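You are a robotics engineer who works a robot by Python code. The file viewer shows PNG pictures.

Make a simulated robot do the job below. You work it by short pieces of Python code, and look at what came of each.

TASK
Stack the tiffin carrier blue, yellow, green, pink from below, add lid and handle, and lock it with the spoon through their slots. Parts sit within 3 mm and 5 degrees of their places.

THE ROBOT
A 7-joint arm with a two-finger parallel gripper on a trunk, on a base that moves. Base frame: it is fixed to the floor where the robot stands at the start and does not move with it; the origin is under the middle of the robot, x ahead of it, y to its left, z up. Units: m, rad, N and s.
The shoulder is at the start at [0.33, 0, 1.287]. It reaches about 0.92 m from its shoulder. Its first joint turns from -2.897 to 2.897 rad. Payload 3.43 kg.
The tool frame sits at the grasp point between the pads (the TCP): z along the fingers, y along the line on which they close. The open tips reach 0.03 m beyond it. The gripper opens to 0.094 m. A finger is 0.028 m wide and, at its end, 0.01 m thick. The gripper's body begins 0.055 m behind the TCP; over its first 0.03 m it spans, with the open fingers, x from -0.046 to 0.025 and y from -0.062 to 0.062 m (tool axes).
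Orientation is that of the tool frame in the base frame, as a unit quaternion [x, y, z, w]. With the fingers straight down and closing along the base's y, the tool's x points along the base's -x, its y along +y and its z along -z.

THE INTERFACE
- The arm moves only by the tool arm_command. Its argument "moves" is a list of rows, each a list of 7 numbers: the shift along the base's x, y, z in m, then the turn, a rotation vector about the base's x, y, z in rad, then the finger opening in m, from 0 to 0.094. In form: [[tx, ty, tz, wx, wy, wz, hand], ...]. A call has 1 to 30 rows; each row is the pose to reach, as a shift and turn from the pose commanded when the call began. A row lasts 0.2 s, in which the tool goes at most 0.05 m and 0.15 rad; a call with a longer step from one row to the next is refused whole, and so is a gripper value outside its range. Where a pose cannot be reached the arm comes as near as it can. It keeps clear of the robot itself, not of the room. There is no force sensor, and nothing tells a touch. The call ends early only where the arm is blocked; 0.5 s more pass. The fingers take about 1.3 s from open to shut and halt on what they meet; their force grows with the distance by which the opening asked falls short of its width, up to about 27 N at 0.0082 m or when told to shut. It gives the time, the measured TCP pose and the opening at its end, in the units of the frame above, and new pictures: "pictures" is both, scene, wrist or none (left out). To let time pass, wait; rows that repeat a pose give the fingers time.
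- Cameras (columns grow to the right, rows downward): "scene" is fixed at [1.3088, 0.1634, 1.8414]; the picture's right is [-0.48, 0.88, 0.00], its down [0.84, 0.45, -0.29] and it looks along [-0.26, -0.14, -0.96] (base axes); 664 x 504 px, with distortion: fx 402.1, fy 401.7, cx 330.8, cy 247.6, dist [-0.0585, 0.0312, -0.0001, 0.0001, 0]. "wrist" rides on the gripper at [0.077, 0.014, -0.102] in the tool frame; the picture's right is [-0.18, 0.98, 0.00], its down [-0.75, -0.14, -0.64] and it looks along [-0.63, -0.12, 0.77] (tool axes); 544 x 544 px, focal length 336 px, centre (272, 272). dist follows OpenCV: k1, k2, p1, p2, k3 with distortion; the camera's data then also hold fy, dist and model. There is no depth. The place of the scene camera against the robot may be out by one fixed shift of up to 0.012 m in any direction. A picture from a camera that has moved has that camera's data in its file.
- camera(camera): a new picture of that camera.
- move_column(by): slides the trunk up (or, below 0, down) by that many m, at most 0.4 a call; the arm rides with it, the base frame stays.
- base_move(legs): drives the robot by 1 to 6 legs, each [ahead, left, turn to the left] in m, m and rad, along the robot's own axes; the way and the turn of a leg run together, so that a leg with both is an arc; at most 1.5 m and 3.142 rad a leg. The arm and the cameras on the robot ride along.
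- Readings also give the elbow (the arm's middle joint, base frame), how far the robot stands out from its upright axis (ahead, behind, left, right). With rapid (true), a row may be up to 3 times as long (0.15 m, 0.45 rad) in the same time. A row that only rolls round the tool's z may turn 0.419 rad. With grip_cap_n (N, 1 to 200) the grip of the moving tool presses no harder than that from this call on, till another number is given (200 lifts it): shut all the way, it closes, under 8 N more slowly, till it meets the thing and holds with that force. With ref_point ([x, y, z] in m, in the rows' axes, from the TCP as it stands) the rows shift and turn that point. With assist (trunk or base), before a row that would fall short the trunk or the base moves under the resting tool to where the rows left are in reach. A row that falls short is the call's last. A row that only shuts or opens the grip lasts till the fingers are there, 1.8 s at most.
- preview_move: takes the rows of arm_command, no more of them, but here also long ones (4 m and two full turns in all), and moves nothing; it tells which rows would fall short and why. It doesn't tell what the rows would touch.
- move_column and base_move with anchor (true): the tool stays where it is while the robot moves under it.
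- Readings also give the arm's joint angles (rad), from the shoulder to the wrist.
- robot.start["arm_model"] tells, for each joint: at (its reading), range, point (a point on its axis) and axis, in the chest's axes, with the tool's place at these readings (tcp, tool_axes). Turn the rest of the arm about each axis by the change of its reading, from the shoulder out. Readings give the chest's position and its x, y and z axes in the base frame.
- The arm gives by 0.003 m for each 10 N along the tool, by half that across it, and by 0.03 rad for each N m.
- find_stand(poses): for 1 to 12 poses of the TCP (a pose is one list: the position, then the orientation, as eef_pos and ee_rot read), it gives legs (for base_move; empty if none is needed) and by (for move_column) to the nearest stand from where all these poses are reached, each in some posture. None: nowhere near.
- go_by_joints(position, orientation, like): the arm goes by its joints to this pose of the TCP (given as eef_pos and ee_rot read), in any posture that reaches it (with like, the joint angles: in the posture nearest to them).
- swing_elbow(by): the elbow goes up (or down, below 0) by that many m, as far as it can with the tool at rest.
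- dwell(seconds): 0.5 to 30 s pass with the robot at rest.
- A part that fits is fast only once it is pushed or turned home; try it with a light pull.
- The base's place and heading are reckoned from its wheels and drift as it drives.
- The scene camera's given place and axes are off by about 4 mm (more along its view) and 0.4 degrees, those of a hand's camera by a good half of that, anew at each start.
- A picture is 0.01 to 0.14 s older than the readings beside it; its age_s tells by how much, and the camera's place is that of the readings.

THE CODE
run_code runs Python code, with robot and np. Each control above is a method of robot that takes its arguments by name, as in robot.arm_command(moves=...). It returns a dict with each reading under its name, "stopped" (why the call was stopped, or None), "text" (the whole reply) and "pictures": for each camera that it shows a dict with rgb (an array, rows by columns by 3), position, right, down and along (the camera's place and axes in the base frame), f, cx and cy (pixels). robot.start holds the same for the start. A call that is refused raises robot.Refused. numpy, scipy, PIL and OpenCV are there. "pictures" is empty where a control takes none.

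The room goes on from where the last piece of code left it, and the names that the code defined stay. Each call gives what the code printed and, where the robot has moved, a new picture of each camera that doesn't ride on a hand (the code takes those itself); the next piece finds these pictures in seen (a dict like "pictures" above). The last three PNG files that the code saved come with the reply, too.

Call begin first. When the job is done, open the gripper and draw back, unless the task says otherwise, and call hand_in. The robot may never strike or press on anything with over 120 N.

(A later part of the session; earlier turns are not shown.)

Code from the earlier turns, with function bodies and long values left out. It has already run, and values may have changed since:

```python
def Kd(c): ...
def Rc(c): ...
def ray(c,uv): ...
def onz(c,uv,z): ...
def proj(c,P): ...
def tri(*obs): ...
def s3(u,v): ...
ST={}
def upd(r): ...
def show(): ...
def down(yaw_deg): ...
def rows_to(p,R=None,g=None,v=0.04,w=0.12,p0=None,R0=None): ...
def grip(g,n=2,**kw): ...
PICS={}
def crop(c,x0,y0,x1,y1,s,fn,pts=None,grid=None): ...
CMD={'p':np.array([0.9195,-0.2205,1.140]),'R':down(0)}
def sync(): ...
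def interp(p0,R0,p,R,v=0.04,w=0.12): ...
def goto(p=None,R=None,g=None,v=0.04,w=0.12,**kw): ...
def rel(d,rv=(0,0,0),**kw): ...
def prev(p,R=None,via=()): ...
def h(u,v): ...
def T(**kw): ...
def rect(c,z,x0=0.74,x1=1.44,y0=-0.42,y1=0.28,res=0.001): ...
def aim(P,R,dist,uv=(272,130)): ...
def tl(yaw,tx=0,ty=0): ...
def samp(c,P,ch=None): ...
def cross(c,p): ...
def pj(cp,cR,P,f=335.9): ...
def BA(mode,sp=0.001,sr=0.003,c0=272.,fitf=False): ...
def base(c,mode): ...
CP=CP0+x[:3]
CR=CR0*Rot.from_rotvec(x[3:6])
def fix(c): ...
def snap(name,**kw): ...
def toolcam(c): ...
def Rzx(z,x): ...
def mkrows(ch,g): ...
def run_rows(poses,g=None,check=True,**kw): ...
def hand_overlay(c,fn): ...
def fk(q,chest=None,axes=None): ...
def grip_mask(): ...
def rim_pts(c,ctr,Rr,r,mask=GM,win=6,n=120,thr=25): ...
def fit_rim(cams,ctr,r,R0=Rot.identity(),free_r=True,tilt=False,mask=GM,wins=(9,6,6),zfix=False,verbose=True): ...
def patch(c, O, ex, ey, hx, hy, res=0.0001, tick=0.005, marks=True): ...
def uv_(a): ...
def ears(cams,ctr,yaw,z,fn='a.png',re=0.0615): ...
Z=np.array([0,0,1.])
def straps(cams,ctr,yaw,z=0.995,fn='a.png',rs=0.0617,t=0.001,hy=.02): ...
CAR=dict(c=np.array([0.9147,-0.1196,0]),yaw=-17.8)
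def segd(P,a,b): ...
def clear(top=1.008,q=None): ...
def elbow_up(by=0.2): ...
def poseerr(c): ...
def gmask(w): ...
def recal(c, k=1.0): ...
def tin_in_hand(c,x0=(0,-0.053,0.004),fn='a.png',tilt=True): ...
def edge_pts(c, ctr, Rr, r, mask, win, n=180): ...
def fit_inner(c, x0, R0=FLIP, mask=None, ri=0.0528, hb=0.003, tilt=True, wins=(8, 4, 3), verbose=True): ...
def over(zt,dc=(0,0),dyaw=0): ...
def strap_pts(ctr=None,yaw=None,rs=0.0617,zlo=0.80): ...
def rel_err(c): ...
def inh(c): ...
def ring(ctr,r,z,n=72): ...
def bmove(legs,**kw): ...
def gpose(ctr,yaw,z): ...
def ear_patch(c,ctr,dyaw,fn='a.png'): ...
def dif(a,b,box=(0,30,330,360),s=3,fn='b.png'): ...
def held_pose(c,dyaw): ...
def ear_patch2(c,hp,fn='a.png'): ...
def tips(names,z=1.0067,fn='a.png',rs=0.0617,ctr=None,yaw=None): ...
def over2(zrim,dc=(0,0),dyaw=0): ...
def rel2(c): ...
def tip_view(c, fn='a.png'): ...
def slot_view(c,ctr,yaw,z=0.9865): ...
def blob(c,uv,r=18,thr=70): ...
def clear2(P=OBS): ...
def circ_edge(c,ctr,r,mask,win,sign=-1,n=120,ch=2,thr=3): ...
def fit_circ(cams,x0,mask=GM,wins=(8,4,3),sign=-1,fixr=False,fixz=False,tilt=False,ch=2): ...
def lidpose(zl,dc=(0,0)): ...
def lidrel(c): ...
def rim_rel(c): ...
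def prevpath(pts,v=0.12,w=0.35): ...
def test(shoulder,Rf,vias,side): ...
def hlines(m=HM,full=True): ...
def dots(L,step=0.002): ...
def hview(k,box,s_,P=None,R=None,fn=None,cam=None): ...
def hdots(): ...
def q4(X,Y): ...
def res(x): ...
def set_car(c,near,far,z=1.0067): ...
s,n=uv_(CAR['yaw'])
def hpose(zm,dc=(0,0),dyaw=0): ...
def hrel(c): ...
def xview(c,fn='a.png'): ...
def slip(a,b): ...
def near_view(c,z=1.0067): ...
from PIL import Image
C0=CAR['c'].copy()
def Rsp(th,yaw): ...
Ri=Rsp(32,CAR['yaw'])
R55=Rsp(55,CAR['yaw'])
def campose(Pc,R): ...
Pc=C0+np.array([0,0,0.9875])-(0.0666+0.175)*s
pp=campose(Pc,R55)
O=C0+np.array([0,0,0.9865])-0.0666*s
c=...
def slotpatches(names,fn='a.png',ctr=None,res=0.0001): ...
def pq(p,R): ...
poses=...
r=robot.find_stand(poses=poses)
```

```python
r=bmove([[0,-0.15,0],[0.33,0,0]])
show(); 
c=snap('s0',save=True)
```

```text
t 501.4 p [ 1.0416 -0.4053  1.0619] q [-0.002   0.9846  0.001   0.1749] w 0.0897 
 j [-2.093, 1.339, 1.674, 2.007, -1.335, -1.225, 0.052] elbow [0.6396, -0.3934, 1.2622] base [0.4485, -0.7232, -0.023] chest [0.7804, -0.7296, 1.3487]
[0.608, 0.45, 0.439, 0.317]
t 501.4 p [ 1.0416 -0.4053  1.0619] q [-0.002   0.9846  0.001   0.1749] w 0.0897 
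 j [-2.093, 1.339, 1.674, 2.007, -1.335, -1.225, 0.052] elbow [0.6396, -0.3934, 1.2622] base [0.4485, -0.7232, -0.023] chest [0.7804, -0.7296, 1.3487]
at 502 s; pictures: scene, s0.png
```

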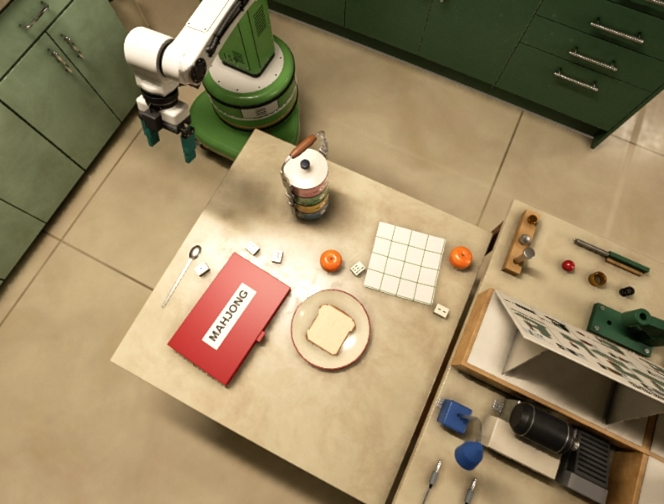

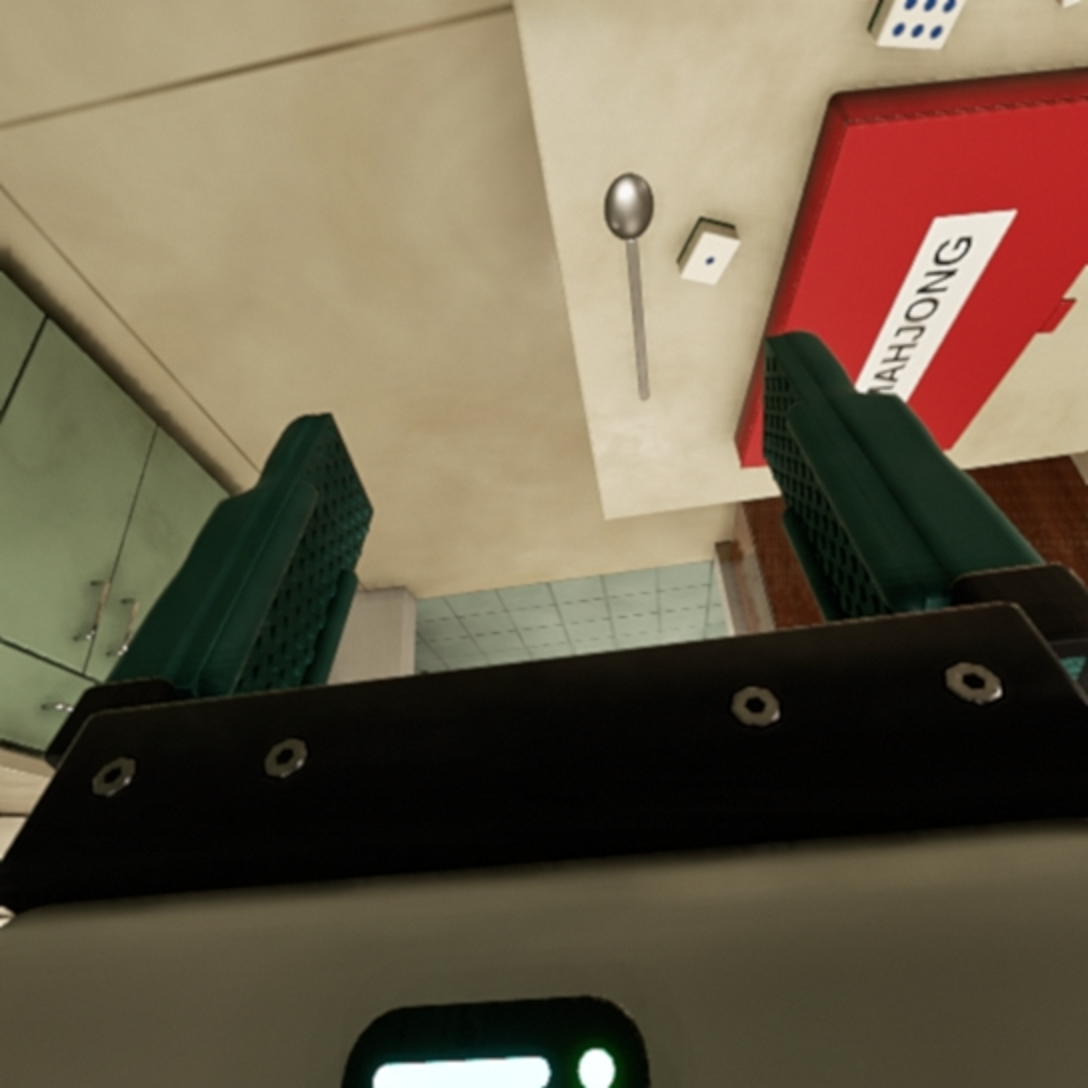

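```python
c=PICS['s0']
bw=onz(c,h(629,206),0.748); tp=onz(c,h(645,399),0.745); print(bw,tp,np.linalg.norm(bw-tp))
r=robot.move_column(by=-0.08,anchor=True); upd(r); sync(); show()
R0=Rsp(0,0)
pA=aim((bw+tp)/2,R0,0.23,(272,170)); print(pA)
pB=aim(bw,R0,0.18,(272,150)); print(pB)
print(prevpath([(pA,R0),(pB,R0)]))
```

```text
[ 1.1956 -0.3598  0.748 ] [ 1.3746 -0.3568  0.745 ] 0.17906883688075556
t 503.8 p [ 1.0415 -0.405   1.0625] q [-0.002   0.9846  0.001   0.1749] w 0.0897 
 j [-2.077, 1.454, 1.531, 2.04, -1.491, -1.309, 0.019] elbow [0.6441, -0.3867, 1.2291] base [0.4483, -0.7232, -0.023] chest [0.7812, -0.7288, 1.2711]
[ 1.2736 -0.3557  0.8562]
[ 1.2121 -0.3625  0.8152]
(4, 'every row is in reach')
at 504 s; pictures: scene
```

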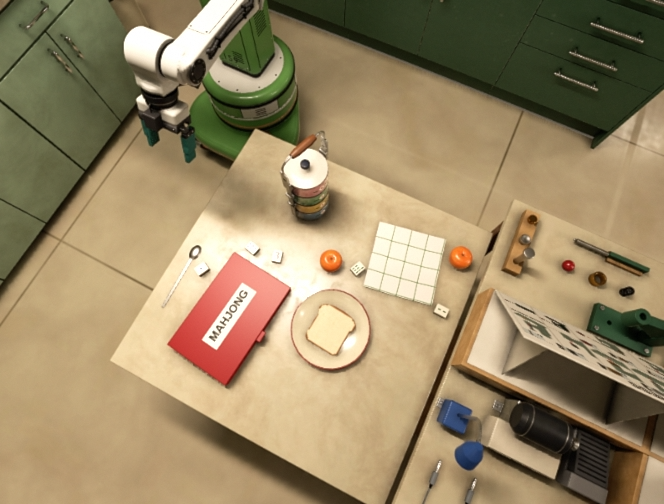

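```python
goto(pA,R0,v=0.04); robot.dwell(seconds=0.5); c=snap('s1',save=True); clear(top=1.07); poseerr(c)
goto(pB,R0,v=0.03); robot.dwell(seconds=0.5); c=snap('s2',save=True); clear(top=1.07); poseerr(c)
```

```text
clear {'upper': 0.222, 'fore': 0.16, 'hp': 0.31, 'hm': 0.259, 'fp': 0.175, 'fm': 0.175} elbow [ 0.9643 -0.4257  1.1551] a6 [ 0.3038 -0.9528  0.0004] j [-1.154, 1.26, 1.637, 0.791, -1.391, -1.312, 0.311]
true-cmd [-0.     -0.0006  0.0018] [-0.001   0.004  -0.0023]
clear {'upper': 0.205, 'fore': 0.131, 'hp': 0.266, 'hm': 0.213, 'fp': 0.146, 'fm': 0.142} elbow [ 0.9047 -0.4053  1.1322] a6 [ 0.222  -0.975  -0.0011] j [-1.335, 1.204, 1.733, 1.021, -1.328, -1.253, 0.225]
true-cmd [-0.0008 -0.002  -0.0017] [-0.0016  0.0035 -0.0016]
at 509 s; pictures: scene, s1.png, s2.png
```

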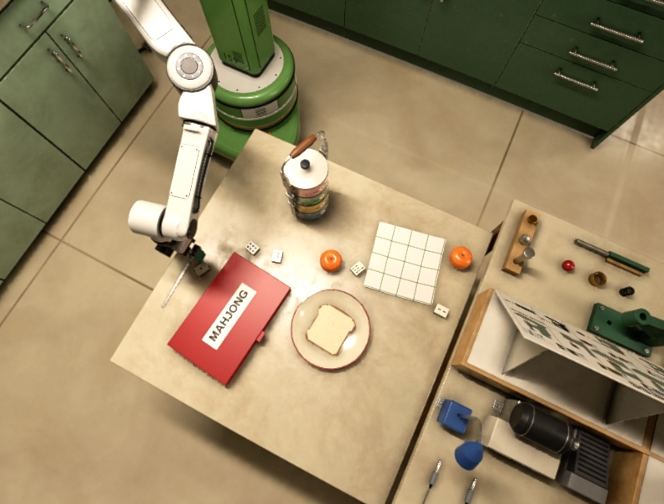

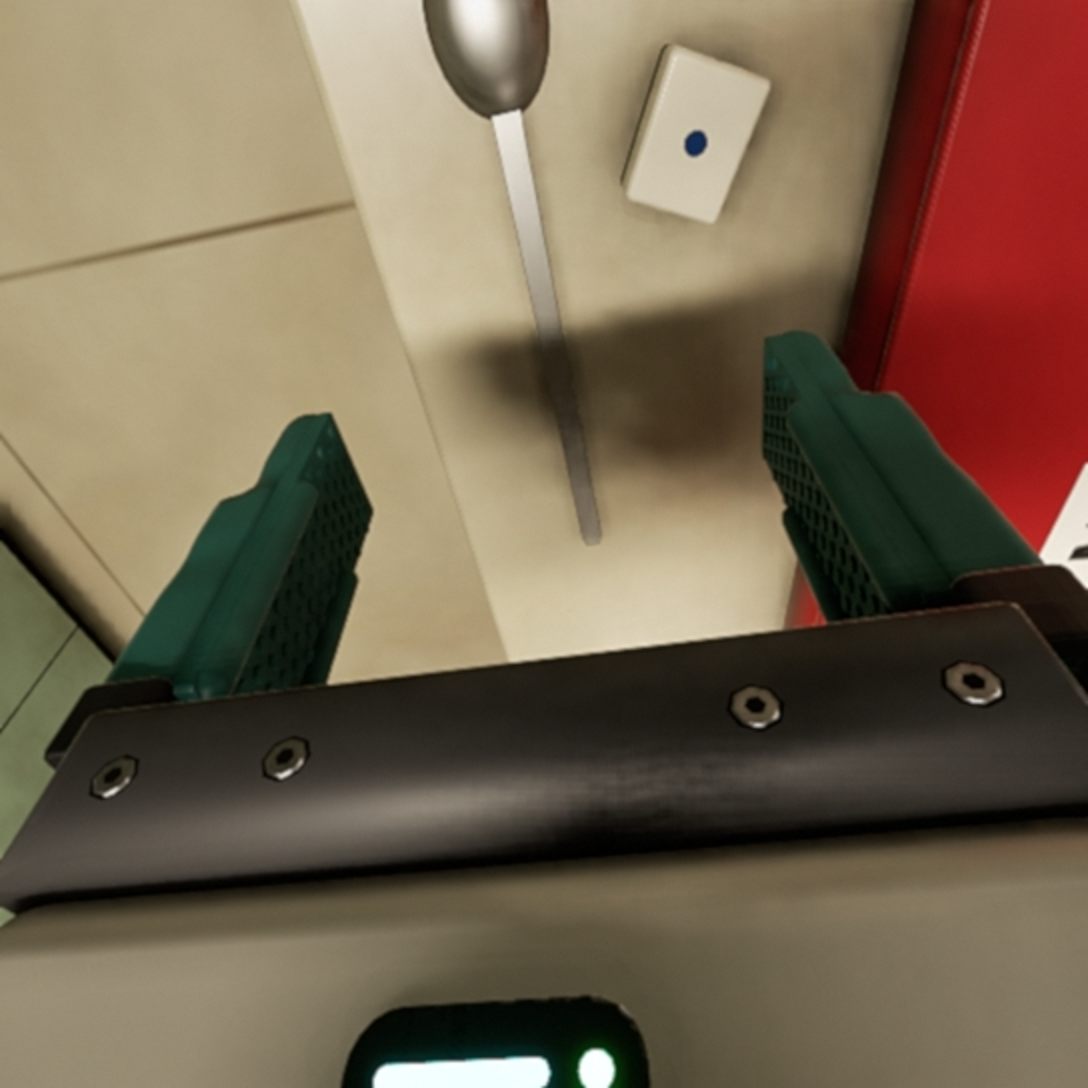

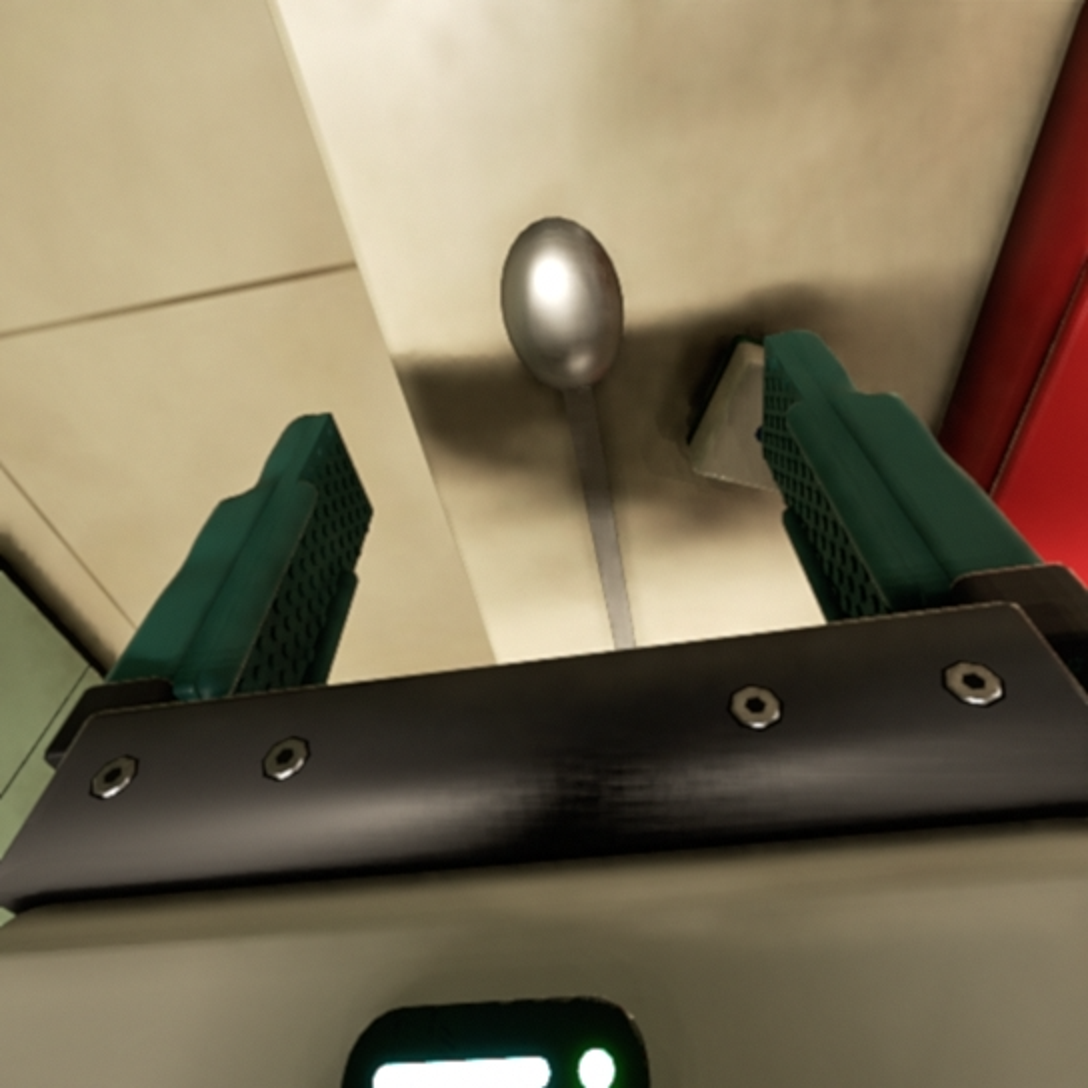

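```python
print(T(s0=(645,399),s1=(593,544)))
print(T(s0=(631,239),s1=(507,113),s2=(578,389)))
Rs=Rsp(55,90)
Pc=np.array([1.24,-0.36-0.17,0.795])
pS=campose(Pc,Rs); print(pS)
pm=np.array([1.22,-0.40,0.90])
print(prevpath([(pm,R0),(pm,Rs),(pS,Rs)]))
```

```text
(array([ 1.3795, -0.3567,  0.7409]), [array([-0.2,  0.1]), array([ 0.3, -0.3])])
(array([ 1.2236, -0.3588,  0.7412]), [array([ 0.4, -0. ]), array([-0.5,  0.6]), array([-0.4, -0.4])])
[ 1.2526 -0.4053  0.7985]
(8, 'every row is in reach')
at 509 s; pictures: scene
```

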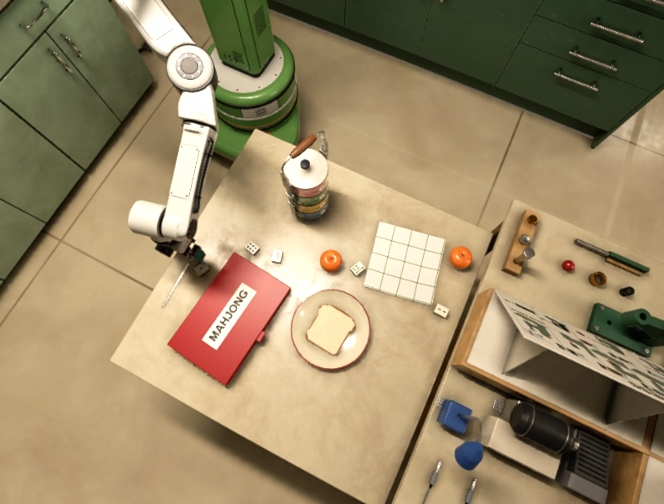

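```python
goto(pm,R0,v=0.04); goto(pm,Rs,w=0.14); clear(top=1.07)
goto(pS,Rs,v=0.03); robot.dwell(seconds=0.5); c=snap('s3',save=True); poseerr(c); show()
Image.fromarray(patch(c,np.array([1.28,-0.358,0.742]),np.array([1.,0,0]),-Z,0.11,0.02,0.00015,0.005)).save('a.png')
```

```text
clear {'upper': 0.215, 'fore': 0.214, 'hp': 0.43, 'hm': 0.412, 'fp': 0.242, 'fm': 0.242} elbow [ 0.9354 -0.4247  1.1213] a6 [-0.3566 -0.5381 -0.7637] j [-1.234, 1.168, 1.714, 1.604, -0.283, -1.857, -1.937]
true-cmd [ 0.0005  0.0005 -0.0001] [-0.002  -0.0005 -0.0038]
t 516.1 p [ 1.2527 -0.405   0.7985] q [-0.626  0.629  0.325  0.327] w 0.0897 
 j [-1.065, 1.03, 1.714, 1.243, -0.187, -1.646, -1.981] elbow [0.9703, -0.4755, 1.0741] base [0.4483, -0.7232, -0.023] chest [0.7823, -0.7294, 1.2712]
at 516 s; pictures: scene, s3.png, a.png
```

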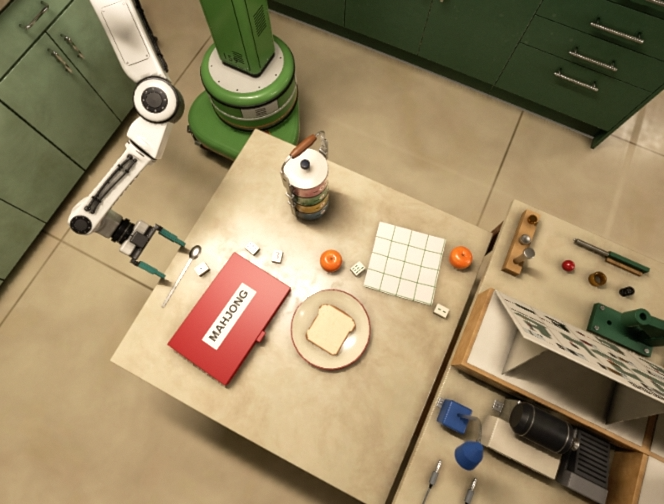

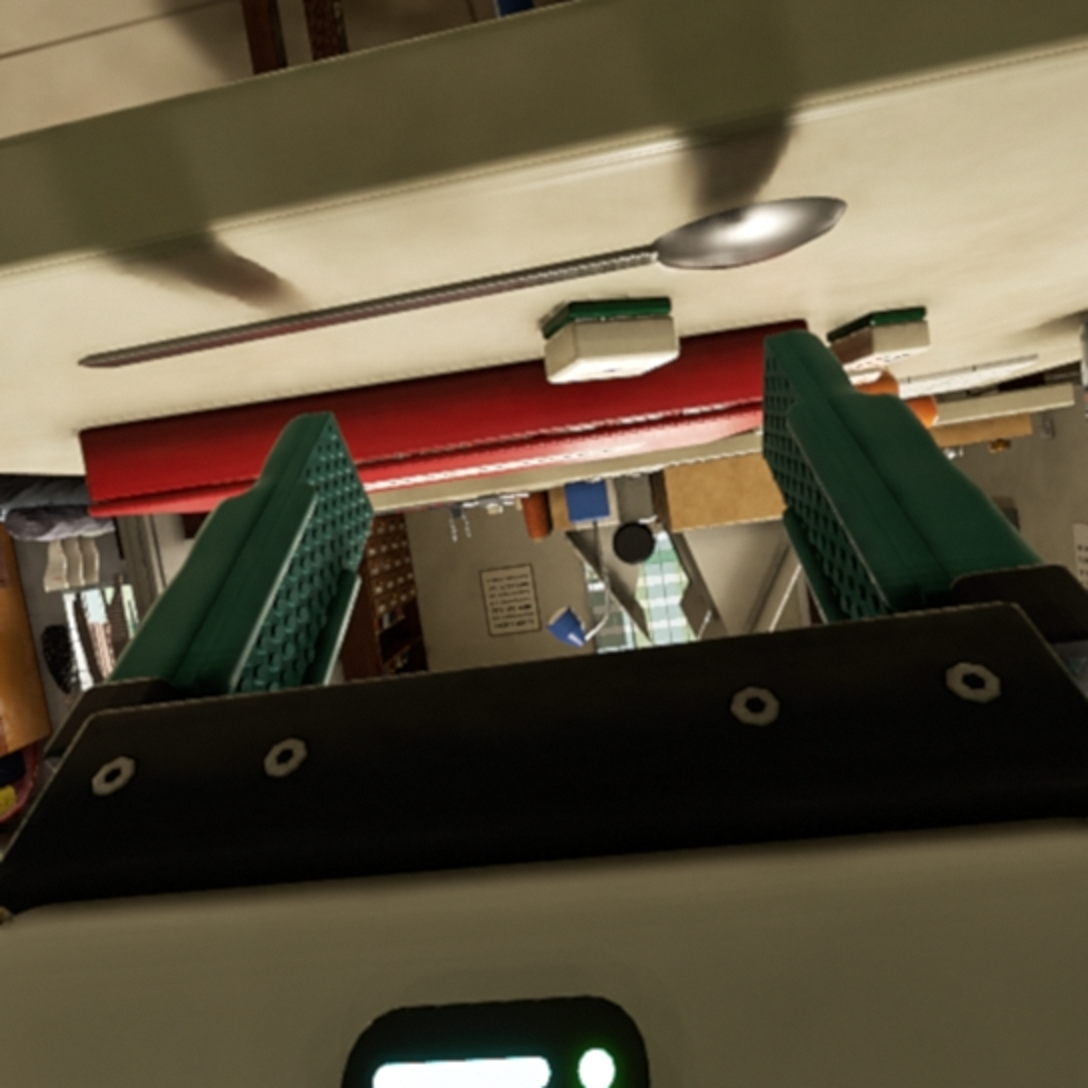

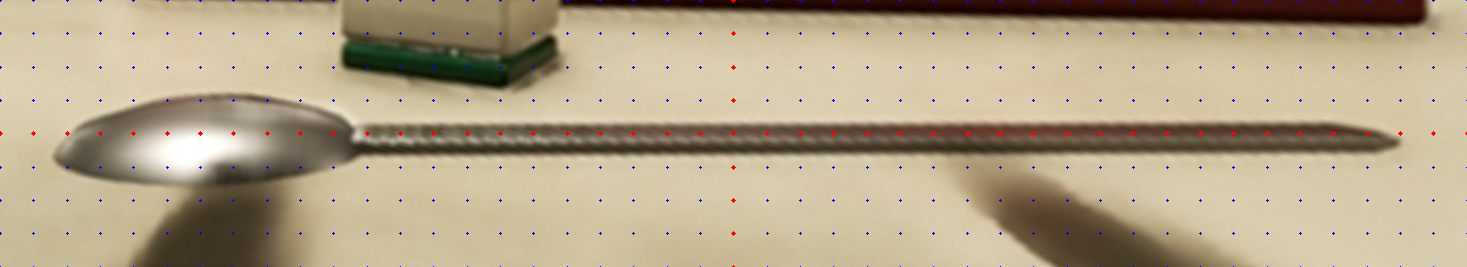

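```python
print('tip',T(s0=(645,399),s1=(593,544),s3=(80,362)))
print('neck',T(s0=(631,239),s1=(507,113),s2=(578,389),s3=(655,254)))
print('end',T(s0=(629,173),s2=(551,217),s3=(847,206)))
ex=np.array([1.,0,0]);ey=np.array([0,1.,0])
ims=[patch(PICS[k],np.array([1.28,-0.37,0.741]),ex,-ey,0.11,0.045 if k!='s0' else 0.045,0.00015,0.005) for k in ('s1','s2')]
Image.fromarray(np.vstack(ims)).save('a.png')
Image.fromarray(patch(PICS['s0'],np.array([1.2,-0.33,0.741]),ex,-ey,0.2,0.13,0.0003,0.01)).save('b.png')
# pad outline on the plane y=-0.0449 in the tool frame
def padpt(u,v,y=-0.0449,c=PICS['s2']):
    d=CR.apply(np.array([(h(u,v)[0]-272)/336,(h(u,v)[1]-272)/336,1])) if hasattr(CR,'apply') else None
    return d
print(type(CR),CR, PICS['s2'].keys())
```

```text
tip (array([ 1.3802, -0.3567,  0.7402]), [array([-0.2,  0.1]), array([ 0.4, -0.2]), array([-0. ,  0.1])])
neck (array([ 1.2235, -0.3588,  0.7416]), [array([0.4, 0. ]), array([-0.5,  0.3]), array([-0.5, -0.4]), array([-0.2, -0.1])])
end (array([ 1.179 , -0.3582,  0.7397]), [array([-0.4, -0.8]), array([-0.3, -0.2]), array([-2.1,  2. ])])
<class 'scipy.spatial.transform._rotation.Rotation'> Rotation.from_matrix(array([[-0.184 , -0.755 , -0.6294],
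                            [ 0.9829, -0.1421, -0.1169],
                            [-0.0012, -0.6402,  0.7682]])) dict_keys(['position', 'right', 'down', 'along', 'f', 'cx', 'cy', 'age_s', 'rgb', 'tp', 'tR', 'w', 'cp', 'cR', 'j', 'chest', 'raw', 'P', 'R'])
at 516 s; pictures: a.png, b.png
```

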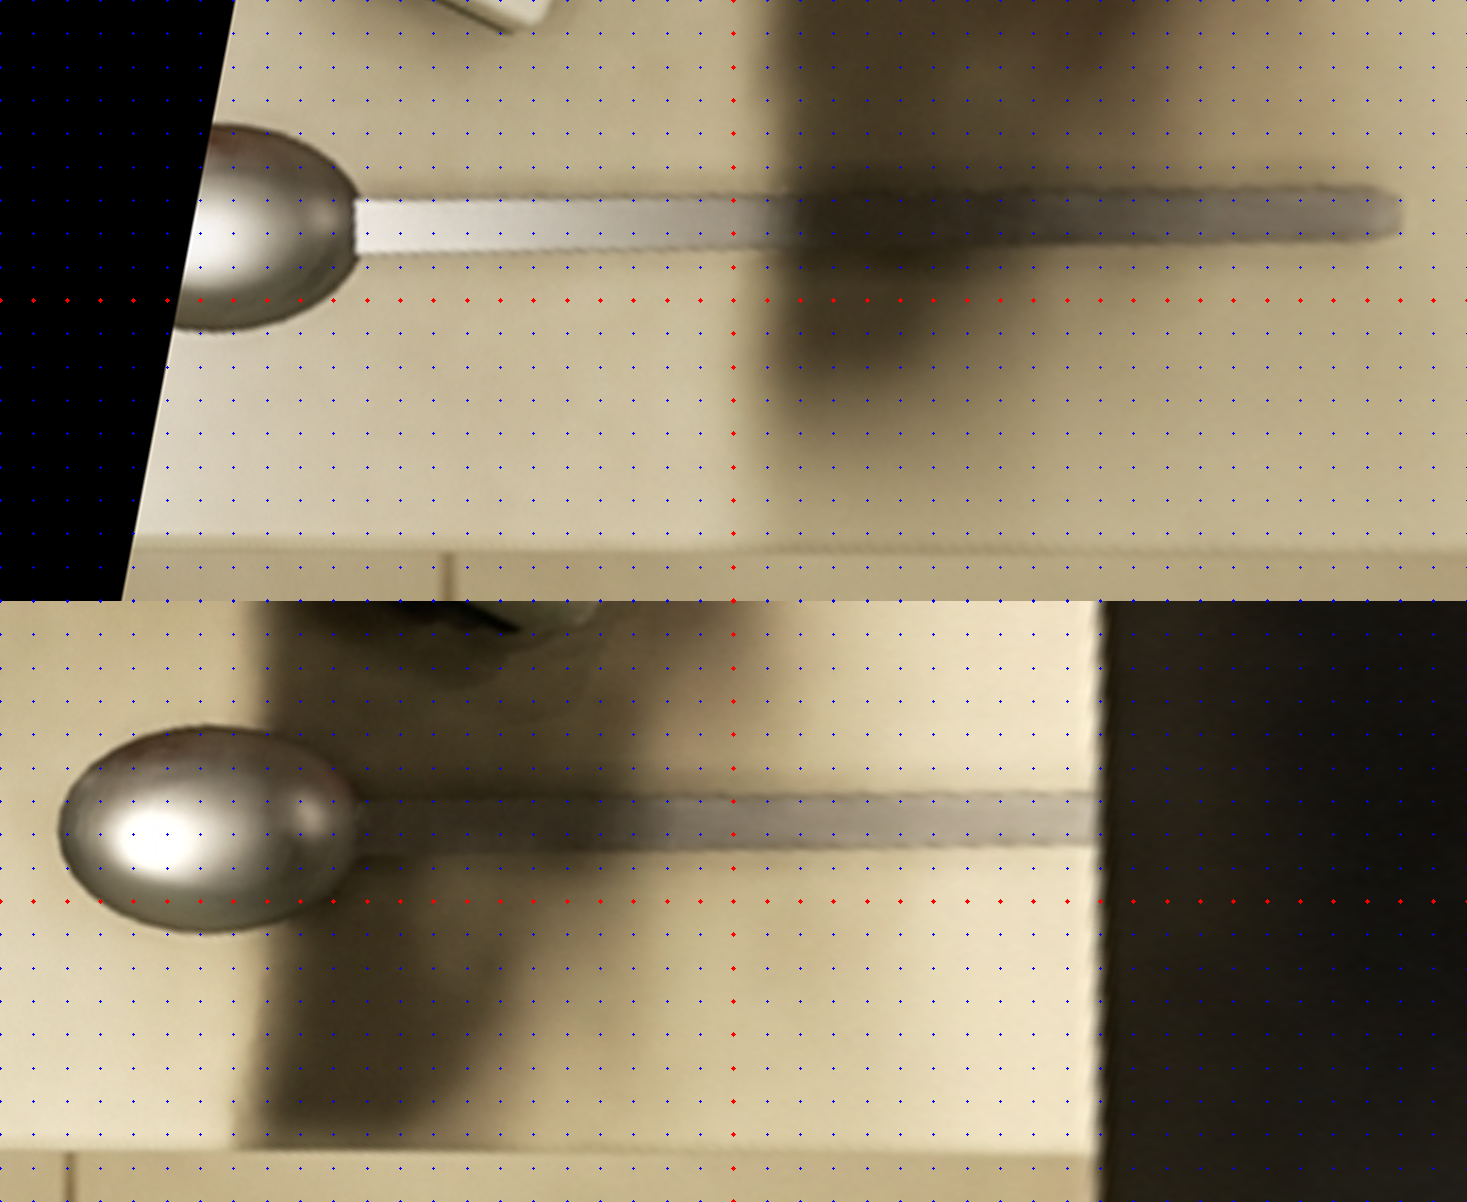

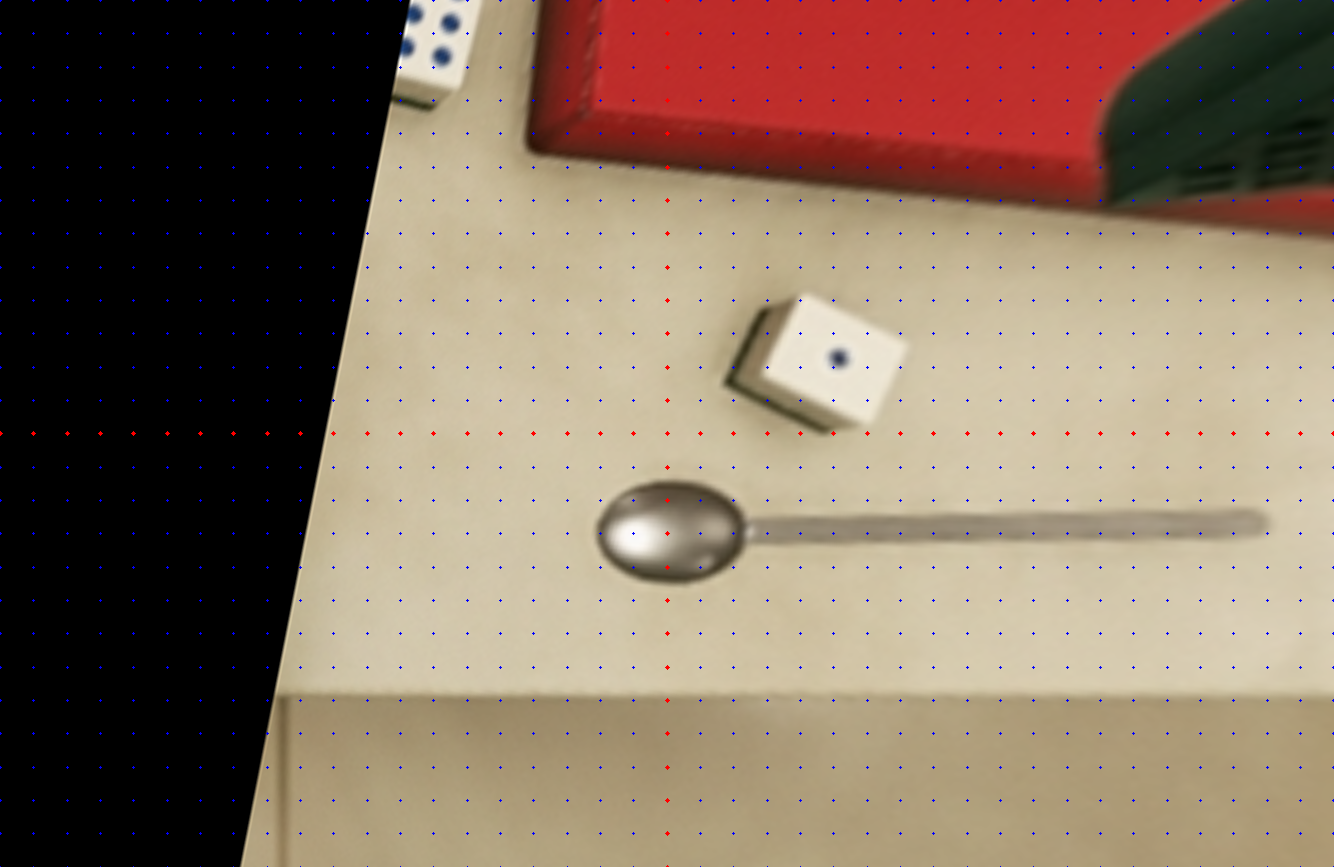

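```python
def Rh(yaw,pitch=0):
    ss,nn=uv_(yaw); t=np.radians(pitch)
    z=ss*np.cos(t)-Z*np.sin(t)
    return Rzx(z,nn)
print(Rh(90).as_matrix())
goto(pm,Rs,v=0.03)
Rg=Rsp(0,0.8)
goto(pm,Rg,g=0.022,w=0.14)
PG=np.array([1.272,-0.3583,0.769])
goto(PG+Z*0.02,Rg,v=0.03); robot.dwell(seconds=0.5)
c=snap('g1',save=True); poseerr(c); show(); clear(top=1.07)
for yw in (90,75,60):
    ss,nn=uv_(yw)
    pg=np.array([1.06,-0.400,0.745])-0.04*ss
    print(yw,prevpath([(pg+Z*0.15,Rsp(0,yw)),(pg+Z*0.15-0.05*ss,Rh(yw)),(pg-0.05*ss,Rh(yw)),(pg,Rh(yw))]))
Image.fromarray(patch(c,np.array([1.28,-0.3583,0.741]),ex,-ey,0.07,0.03,0.00015,0.005)).save('a.png')
```

```text
[[-1.  0.  0.]
 [ 0.  0.  1.]
 [ 0.  1.  0.]]
true-cmd [-0.0021 -0.0007  0.0001] [0.0024 0.0036 0.0014]
t 523.1 p [ 1.2693 -0.3591  0.7889] q [-0.008  1.     0.001 -0.002] w 0.022 
 j [-1.084, 1.159, 1.637, 0.62, -1.37, -1.203, 0.379] elbow [0.9771, -0.4528, 1.1225] base [0.4483, -0.7232, -0.023] chest [0.7816, -0.73, 1.2719]
clear {'upper': 0.238, 'fore': 0.175, 'hp': 0.311, 'hm': 0.254, 'fp': 0.19, 'fm': 0.188} elbow [ 0.9788 -0.4521  1.1214] a6 [ 0.3819 -0.9242 -0.0029] j [-1.084, 1.159, 1.637, 0.62, -1.37, -1.203, 0.379]
90 (14, 'every row is in reach')
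75 (13, 'every row is in reach')
60 (12, "would fall short: row 8, 9, 10, 11, 12 (row 8: the arm would meet the robot's body; short by 0.008 m and 0.349 rad; another posture of the arm reaches the last pose; with assist the robot looks for a place from which the rows are in reach)")
at 523 s; pictures: scene, g1.png, a.png
```

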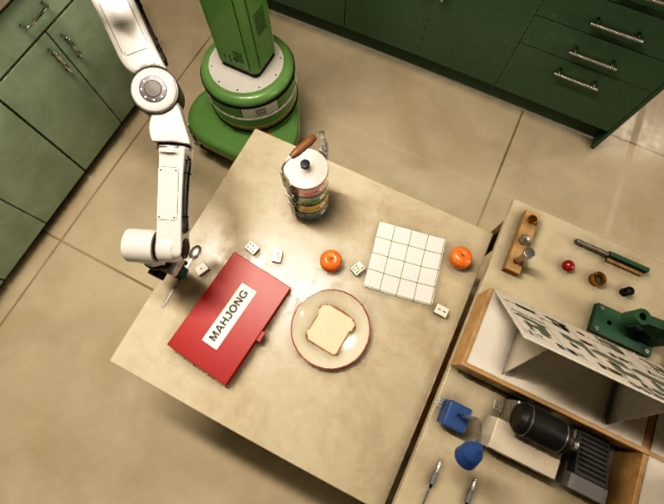

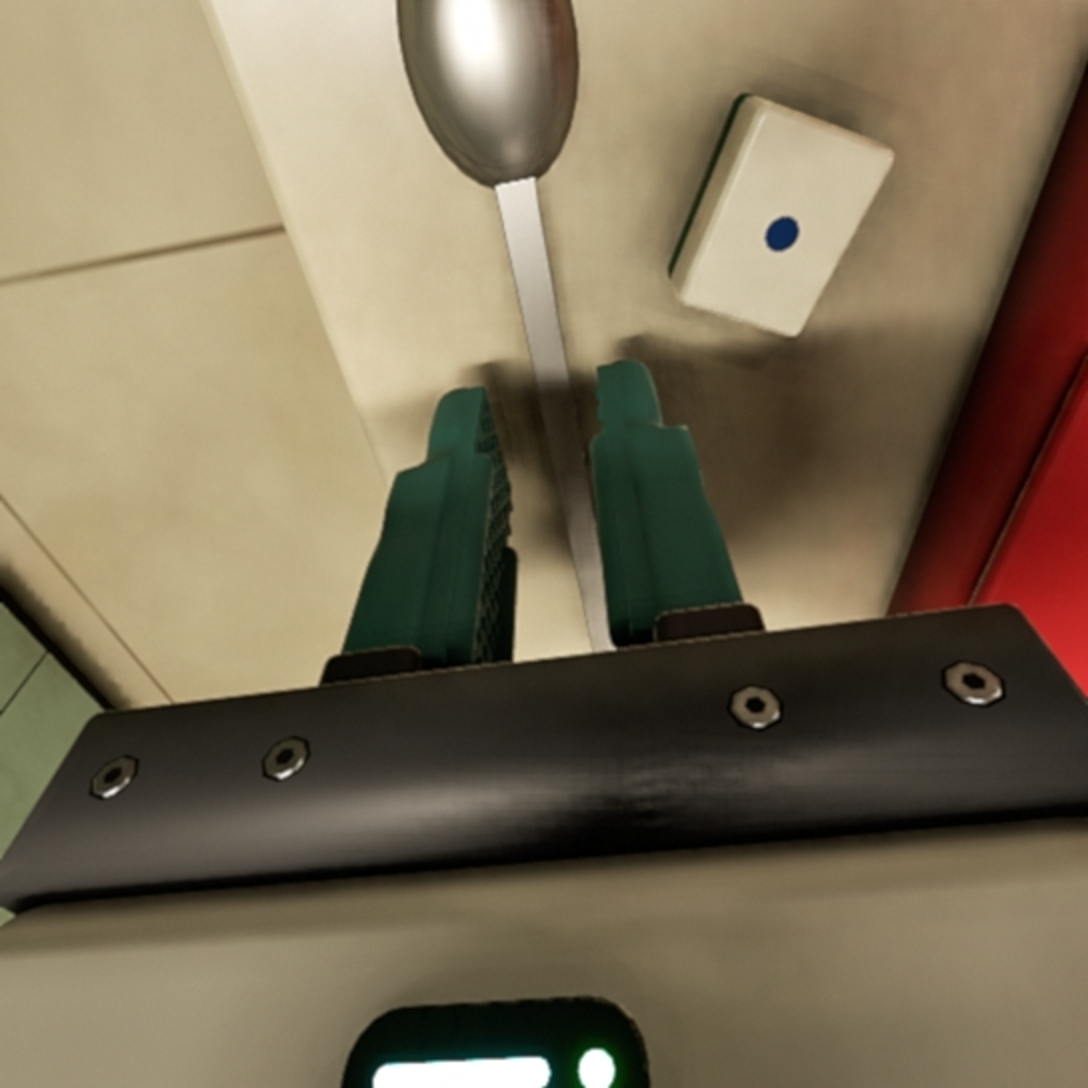

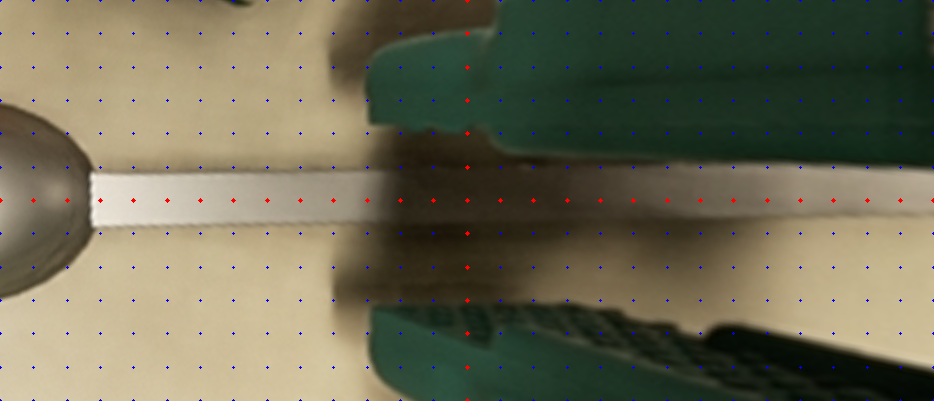

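```python
for z in (0.776,0.773,0.771,0.7695,0.768,0.7665):
    goto(np.array([1.274,-0.3576,z]),Rg,v=0.004)
    c=snap('g2',save=False)
    print(z,np.round(ST['p'],4),np.round(c['P'],4))
    if c['P'][2]-z>0.0022 and ST['p'][2]-z>0.0015: break
c=snap('g2',save=True)
```

```text
0.776 [ 1.273  -0.3582  0.7751] [ 1.2741 -0.3578  0.7746]
0.773 [ 1.274  -0.3584  0.7728] [ 1.2738 -0.3586  0.7725]
0.771 [ 1.2747 -0.3586  0.7703] [ 1.275  -0.3584  0.7702]
0.7695 [ 1.2737 -0.3586  0.7694] [ 1.2745 -0.3579  0.7692]
0.768 [ 1.2737 -0.3587  0.7694] [ 1.2745 -0.358   0.7692]
0.7665 [ 1.2737 -0.3584  0.7694] [ 1.2745 -0.3577  0.7692]
at 531 s; pictures: scene, g2.png
```

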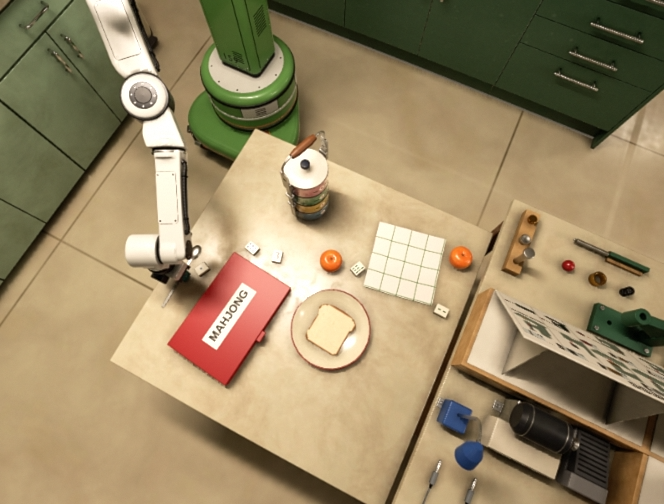

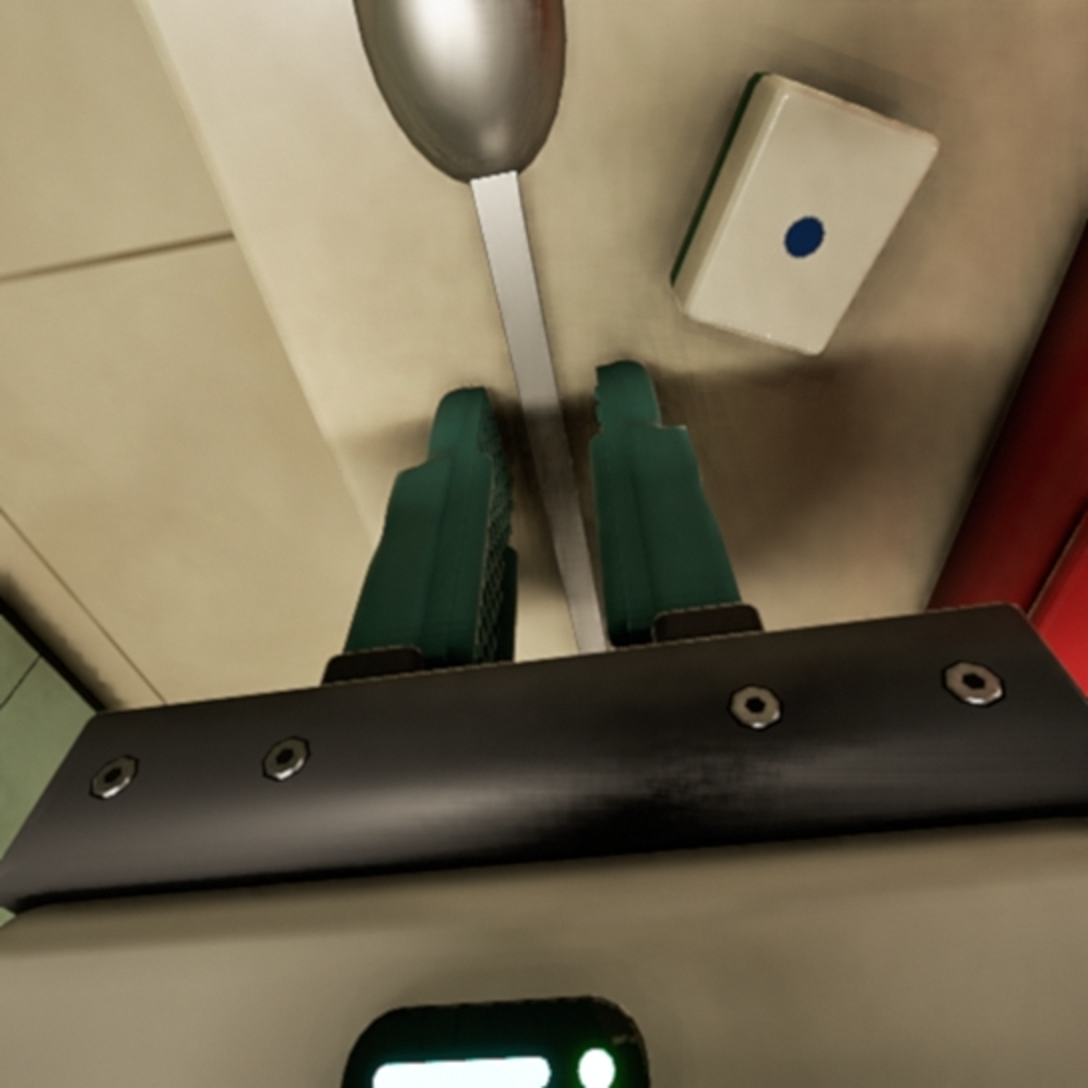

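```python
goto(np.array([1.274,-0.3576,0.7688]),Rg,v=0.004)
grip(0.0,n=4,grip_cap_n=15); show()
c=snap('g3',save=True)
goto(np.array([1.274,-0.3576,0.776]),Rg,v=0.003); show()
c=snap('g4',save=True)
```

```text
t 533.1 p [ 1.2734 -0.3564  0.7712] q [-0.009  1.    -0.001  0.   ] w 0.0071 
 j [-1.016, 1.126, 1.597, 0.476, -1.379, -1.166, 0.457] elbow [0.996, -0.4683, 1.1122] base [0.4483, -0.7232, -0.023] chest [0.7814, -0.7301, 1.272]
t 534.6 p [ 1.2744 -0.3586  0.7752] q [-0.009  1.    -0.001  0.   ] w 0.0071 
 j [-1.028, 1.131, 1.6, 0.504, -1.372, -1.175, 0.44] elbow [0.9936, -0.4666, 1.1135] base [0.4483, -0.7232, -0.023] chest [0.7816, -0.73, 1.2719]
at 535 s; pictures: scene, g3.png, g4.png
```

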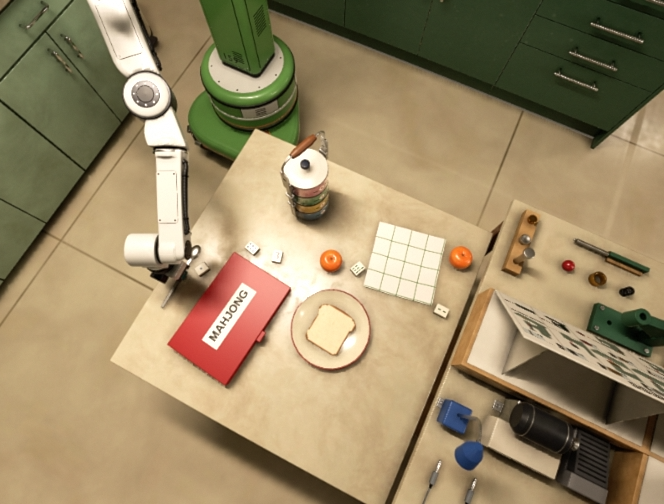

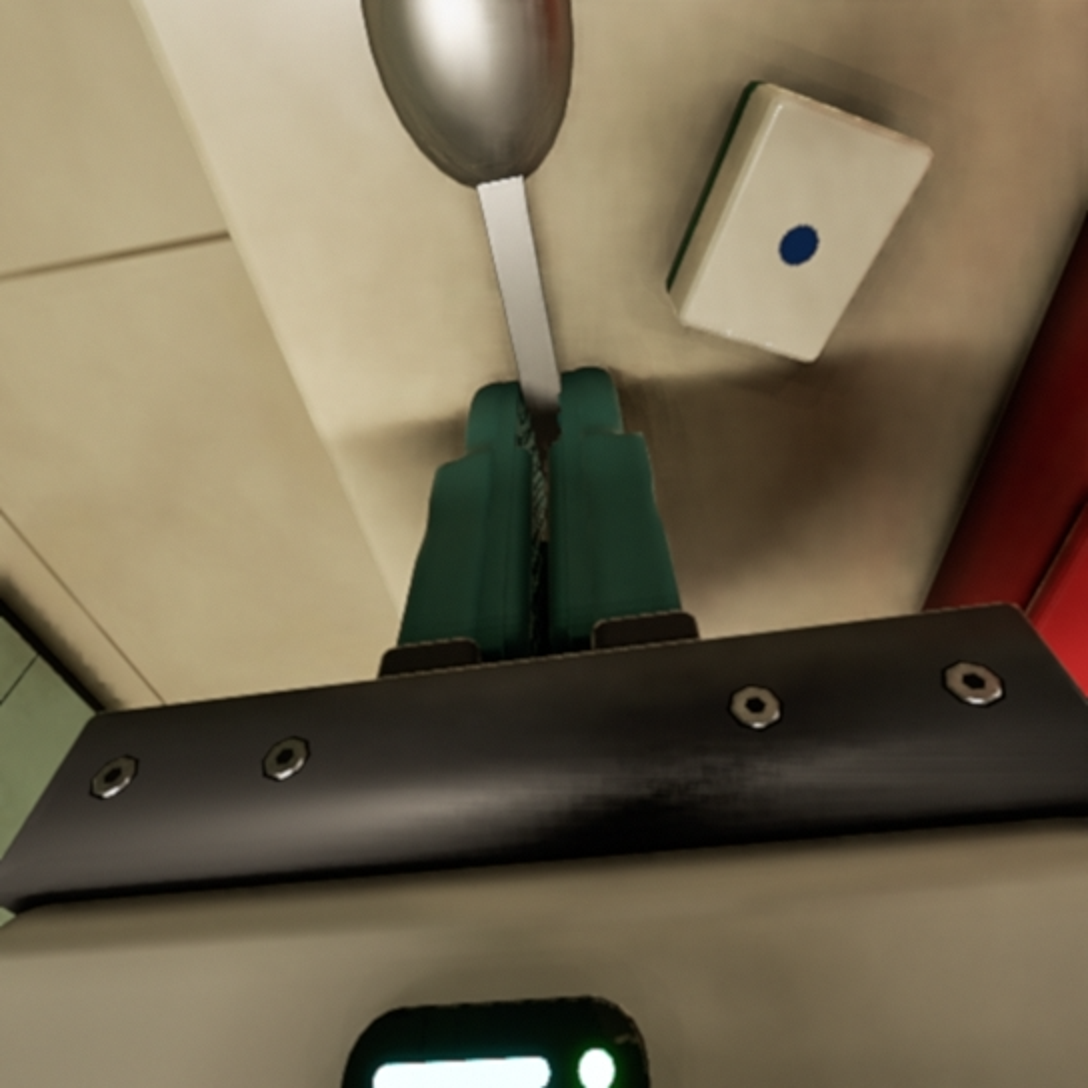

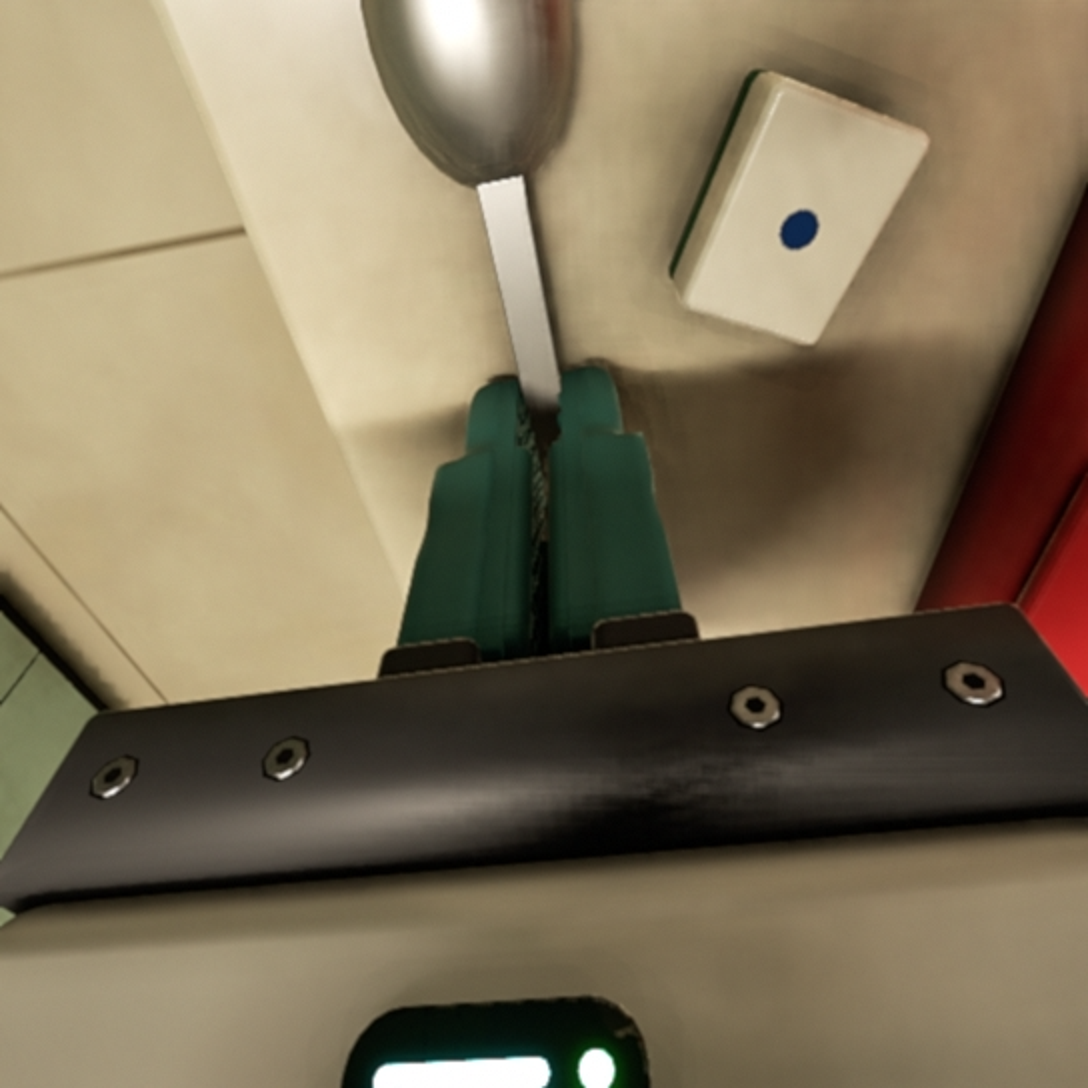

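```python
zc=0.778
goto(np.array([1.05,-0.360,zc]),Rg,v=0.015); show(); clear(top=1.07)
c=snap('g5',save=True)
R90=Rsp(0,90)
goto(np.array([1.05,-0.360,zc]),R90,w=0.07)
goto(np.array([1.07,-0.350,zc]),R90,v=0.01); robot.dwell(seconds=0.5); show(); clear(top=1.07)
c=snap('g6',save=True); poseerr(c)
Image.fromarray(patch(c,np.array([1.07,-0.39,0.7395]),ex,-ey,0.05,0.05,0.00015,0.005)).save('a.png')
```

```text
t 538.7 p [ 1.0497 -0.3614  0.778 ] q [-0.008  1.     0.     0.002] w 0.0071 
 j [-1.777, 1.206, 1.958, 1.428, -1.234, -1.157, 0.168] elbow [0.7521, -0.3876, 1.1261] base [0.4483, -0.7232, -0.023] chest [0.7806, -0.7284, 1.2709]
clear {'upper': 0.235, 'fore': 0.131, 'hp': 0.168, 'hm': 0.099, 'fp': 0.172, 'fm': 0.096} elbow [ 0.7515 -0.3865  1.1256] a6 [ 0.1845 -0.9828 -0.    ] j [-1.777, 1.206, 1.958, 1.428, -1.234, -1.157, 0.168]
t 545.2 p [ 1.0695 -0.3504  0.7776] q [-0.7051  0.7091 -0.001   0.    ] w 0.0071 
 j [-1.772, 1.059, 1.749, 1.358, -1.094, -1.312, -1.283] elbow [0.7632, -0.407, 1.0852] base [0.4483, -0.7232, -0.023] chest [0.7802, -0.7287, 1.2697]
clear {'upper': 0.245, 'fore': 0.129, 'hp': 0.166, 'hm': 0.097, 'fp': 0.173, 'fm': 0.094} elbow [ 0.7588 -0.4073  1.0825] a6 [ 0.2807 -0.9598  0.0025] j [-1.772, 1.059, 1.749, 1.358, -1.094, -1.312, -1.283]
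true-cmd [ 0.0004 -0.0006 -0.0009] [ 0.     -0.0023 -0.0034]
at 546 s; pictures: scene, g5.png, g6.png, a.png
```

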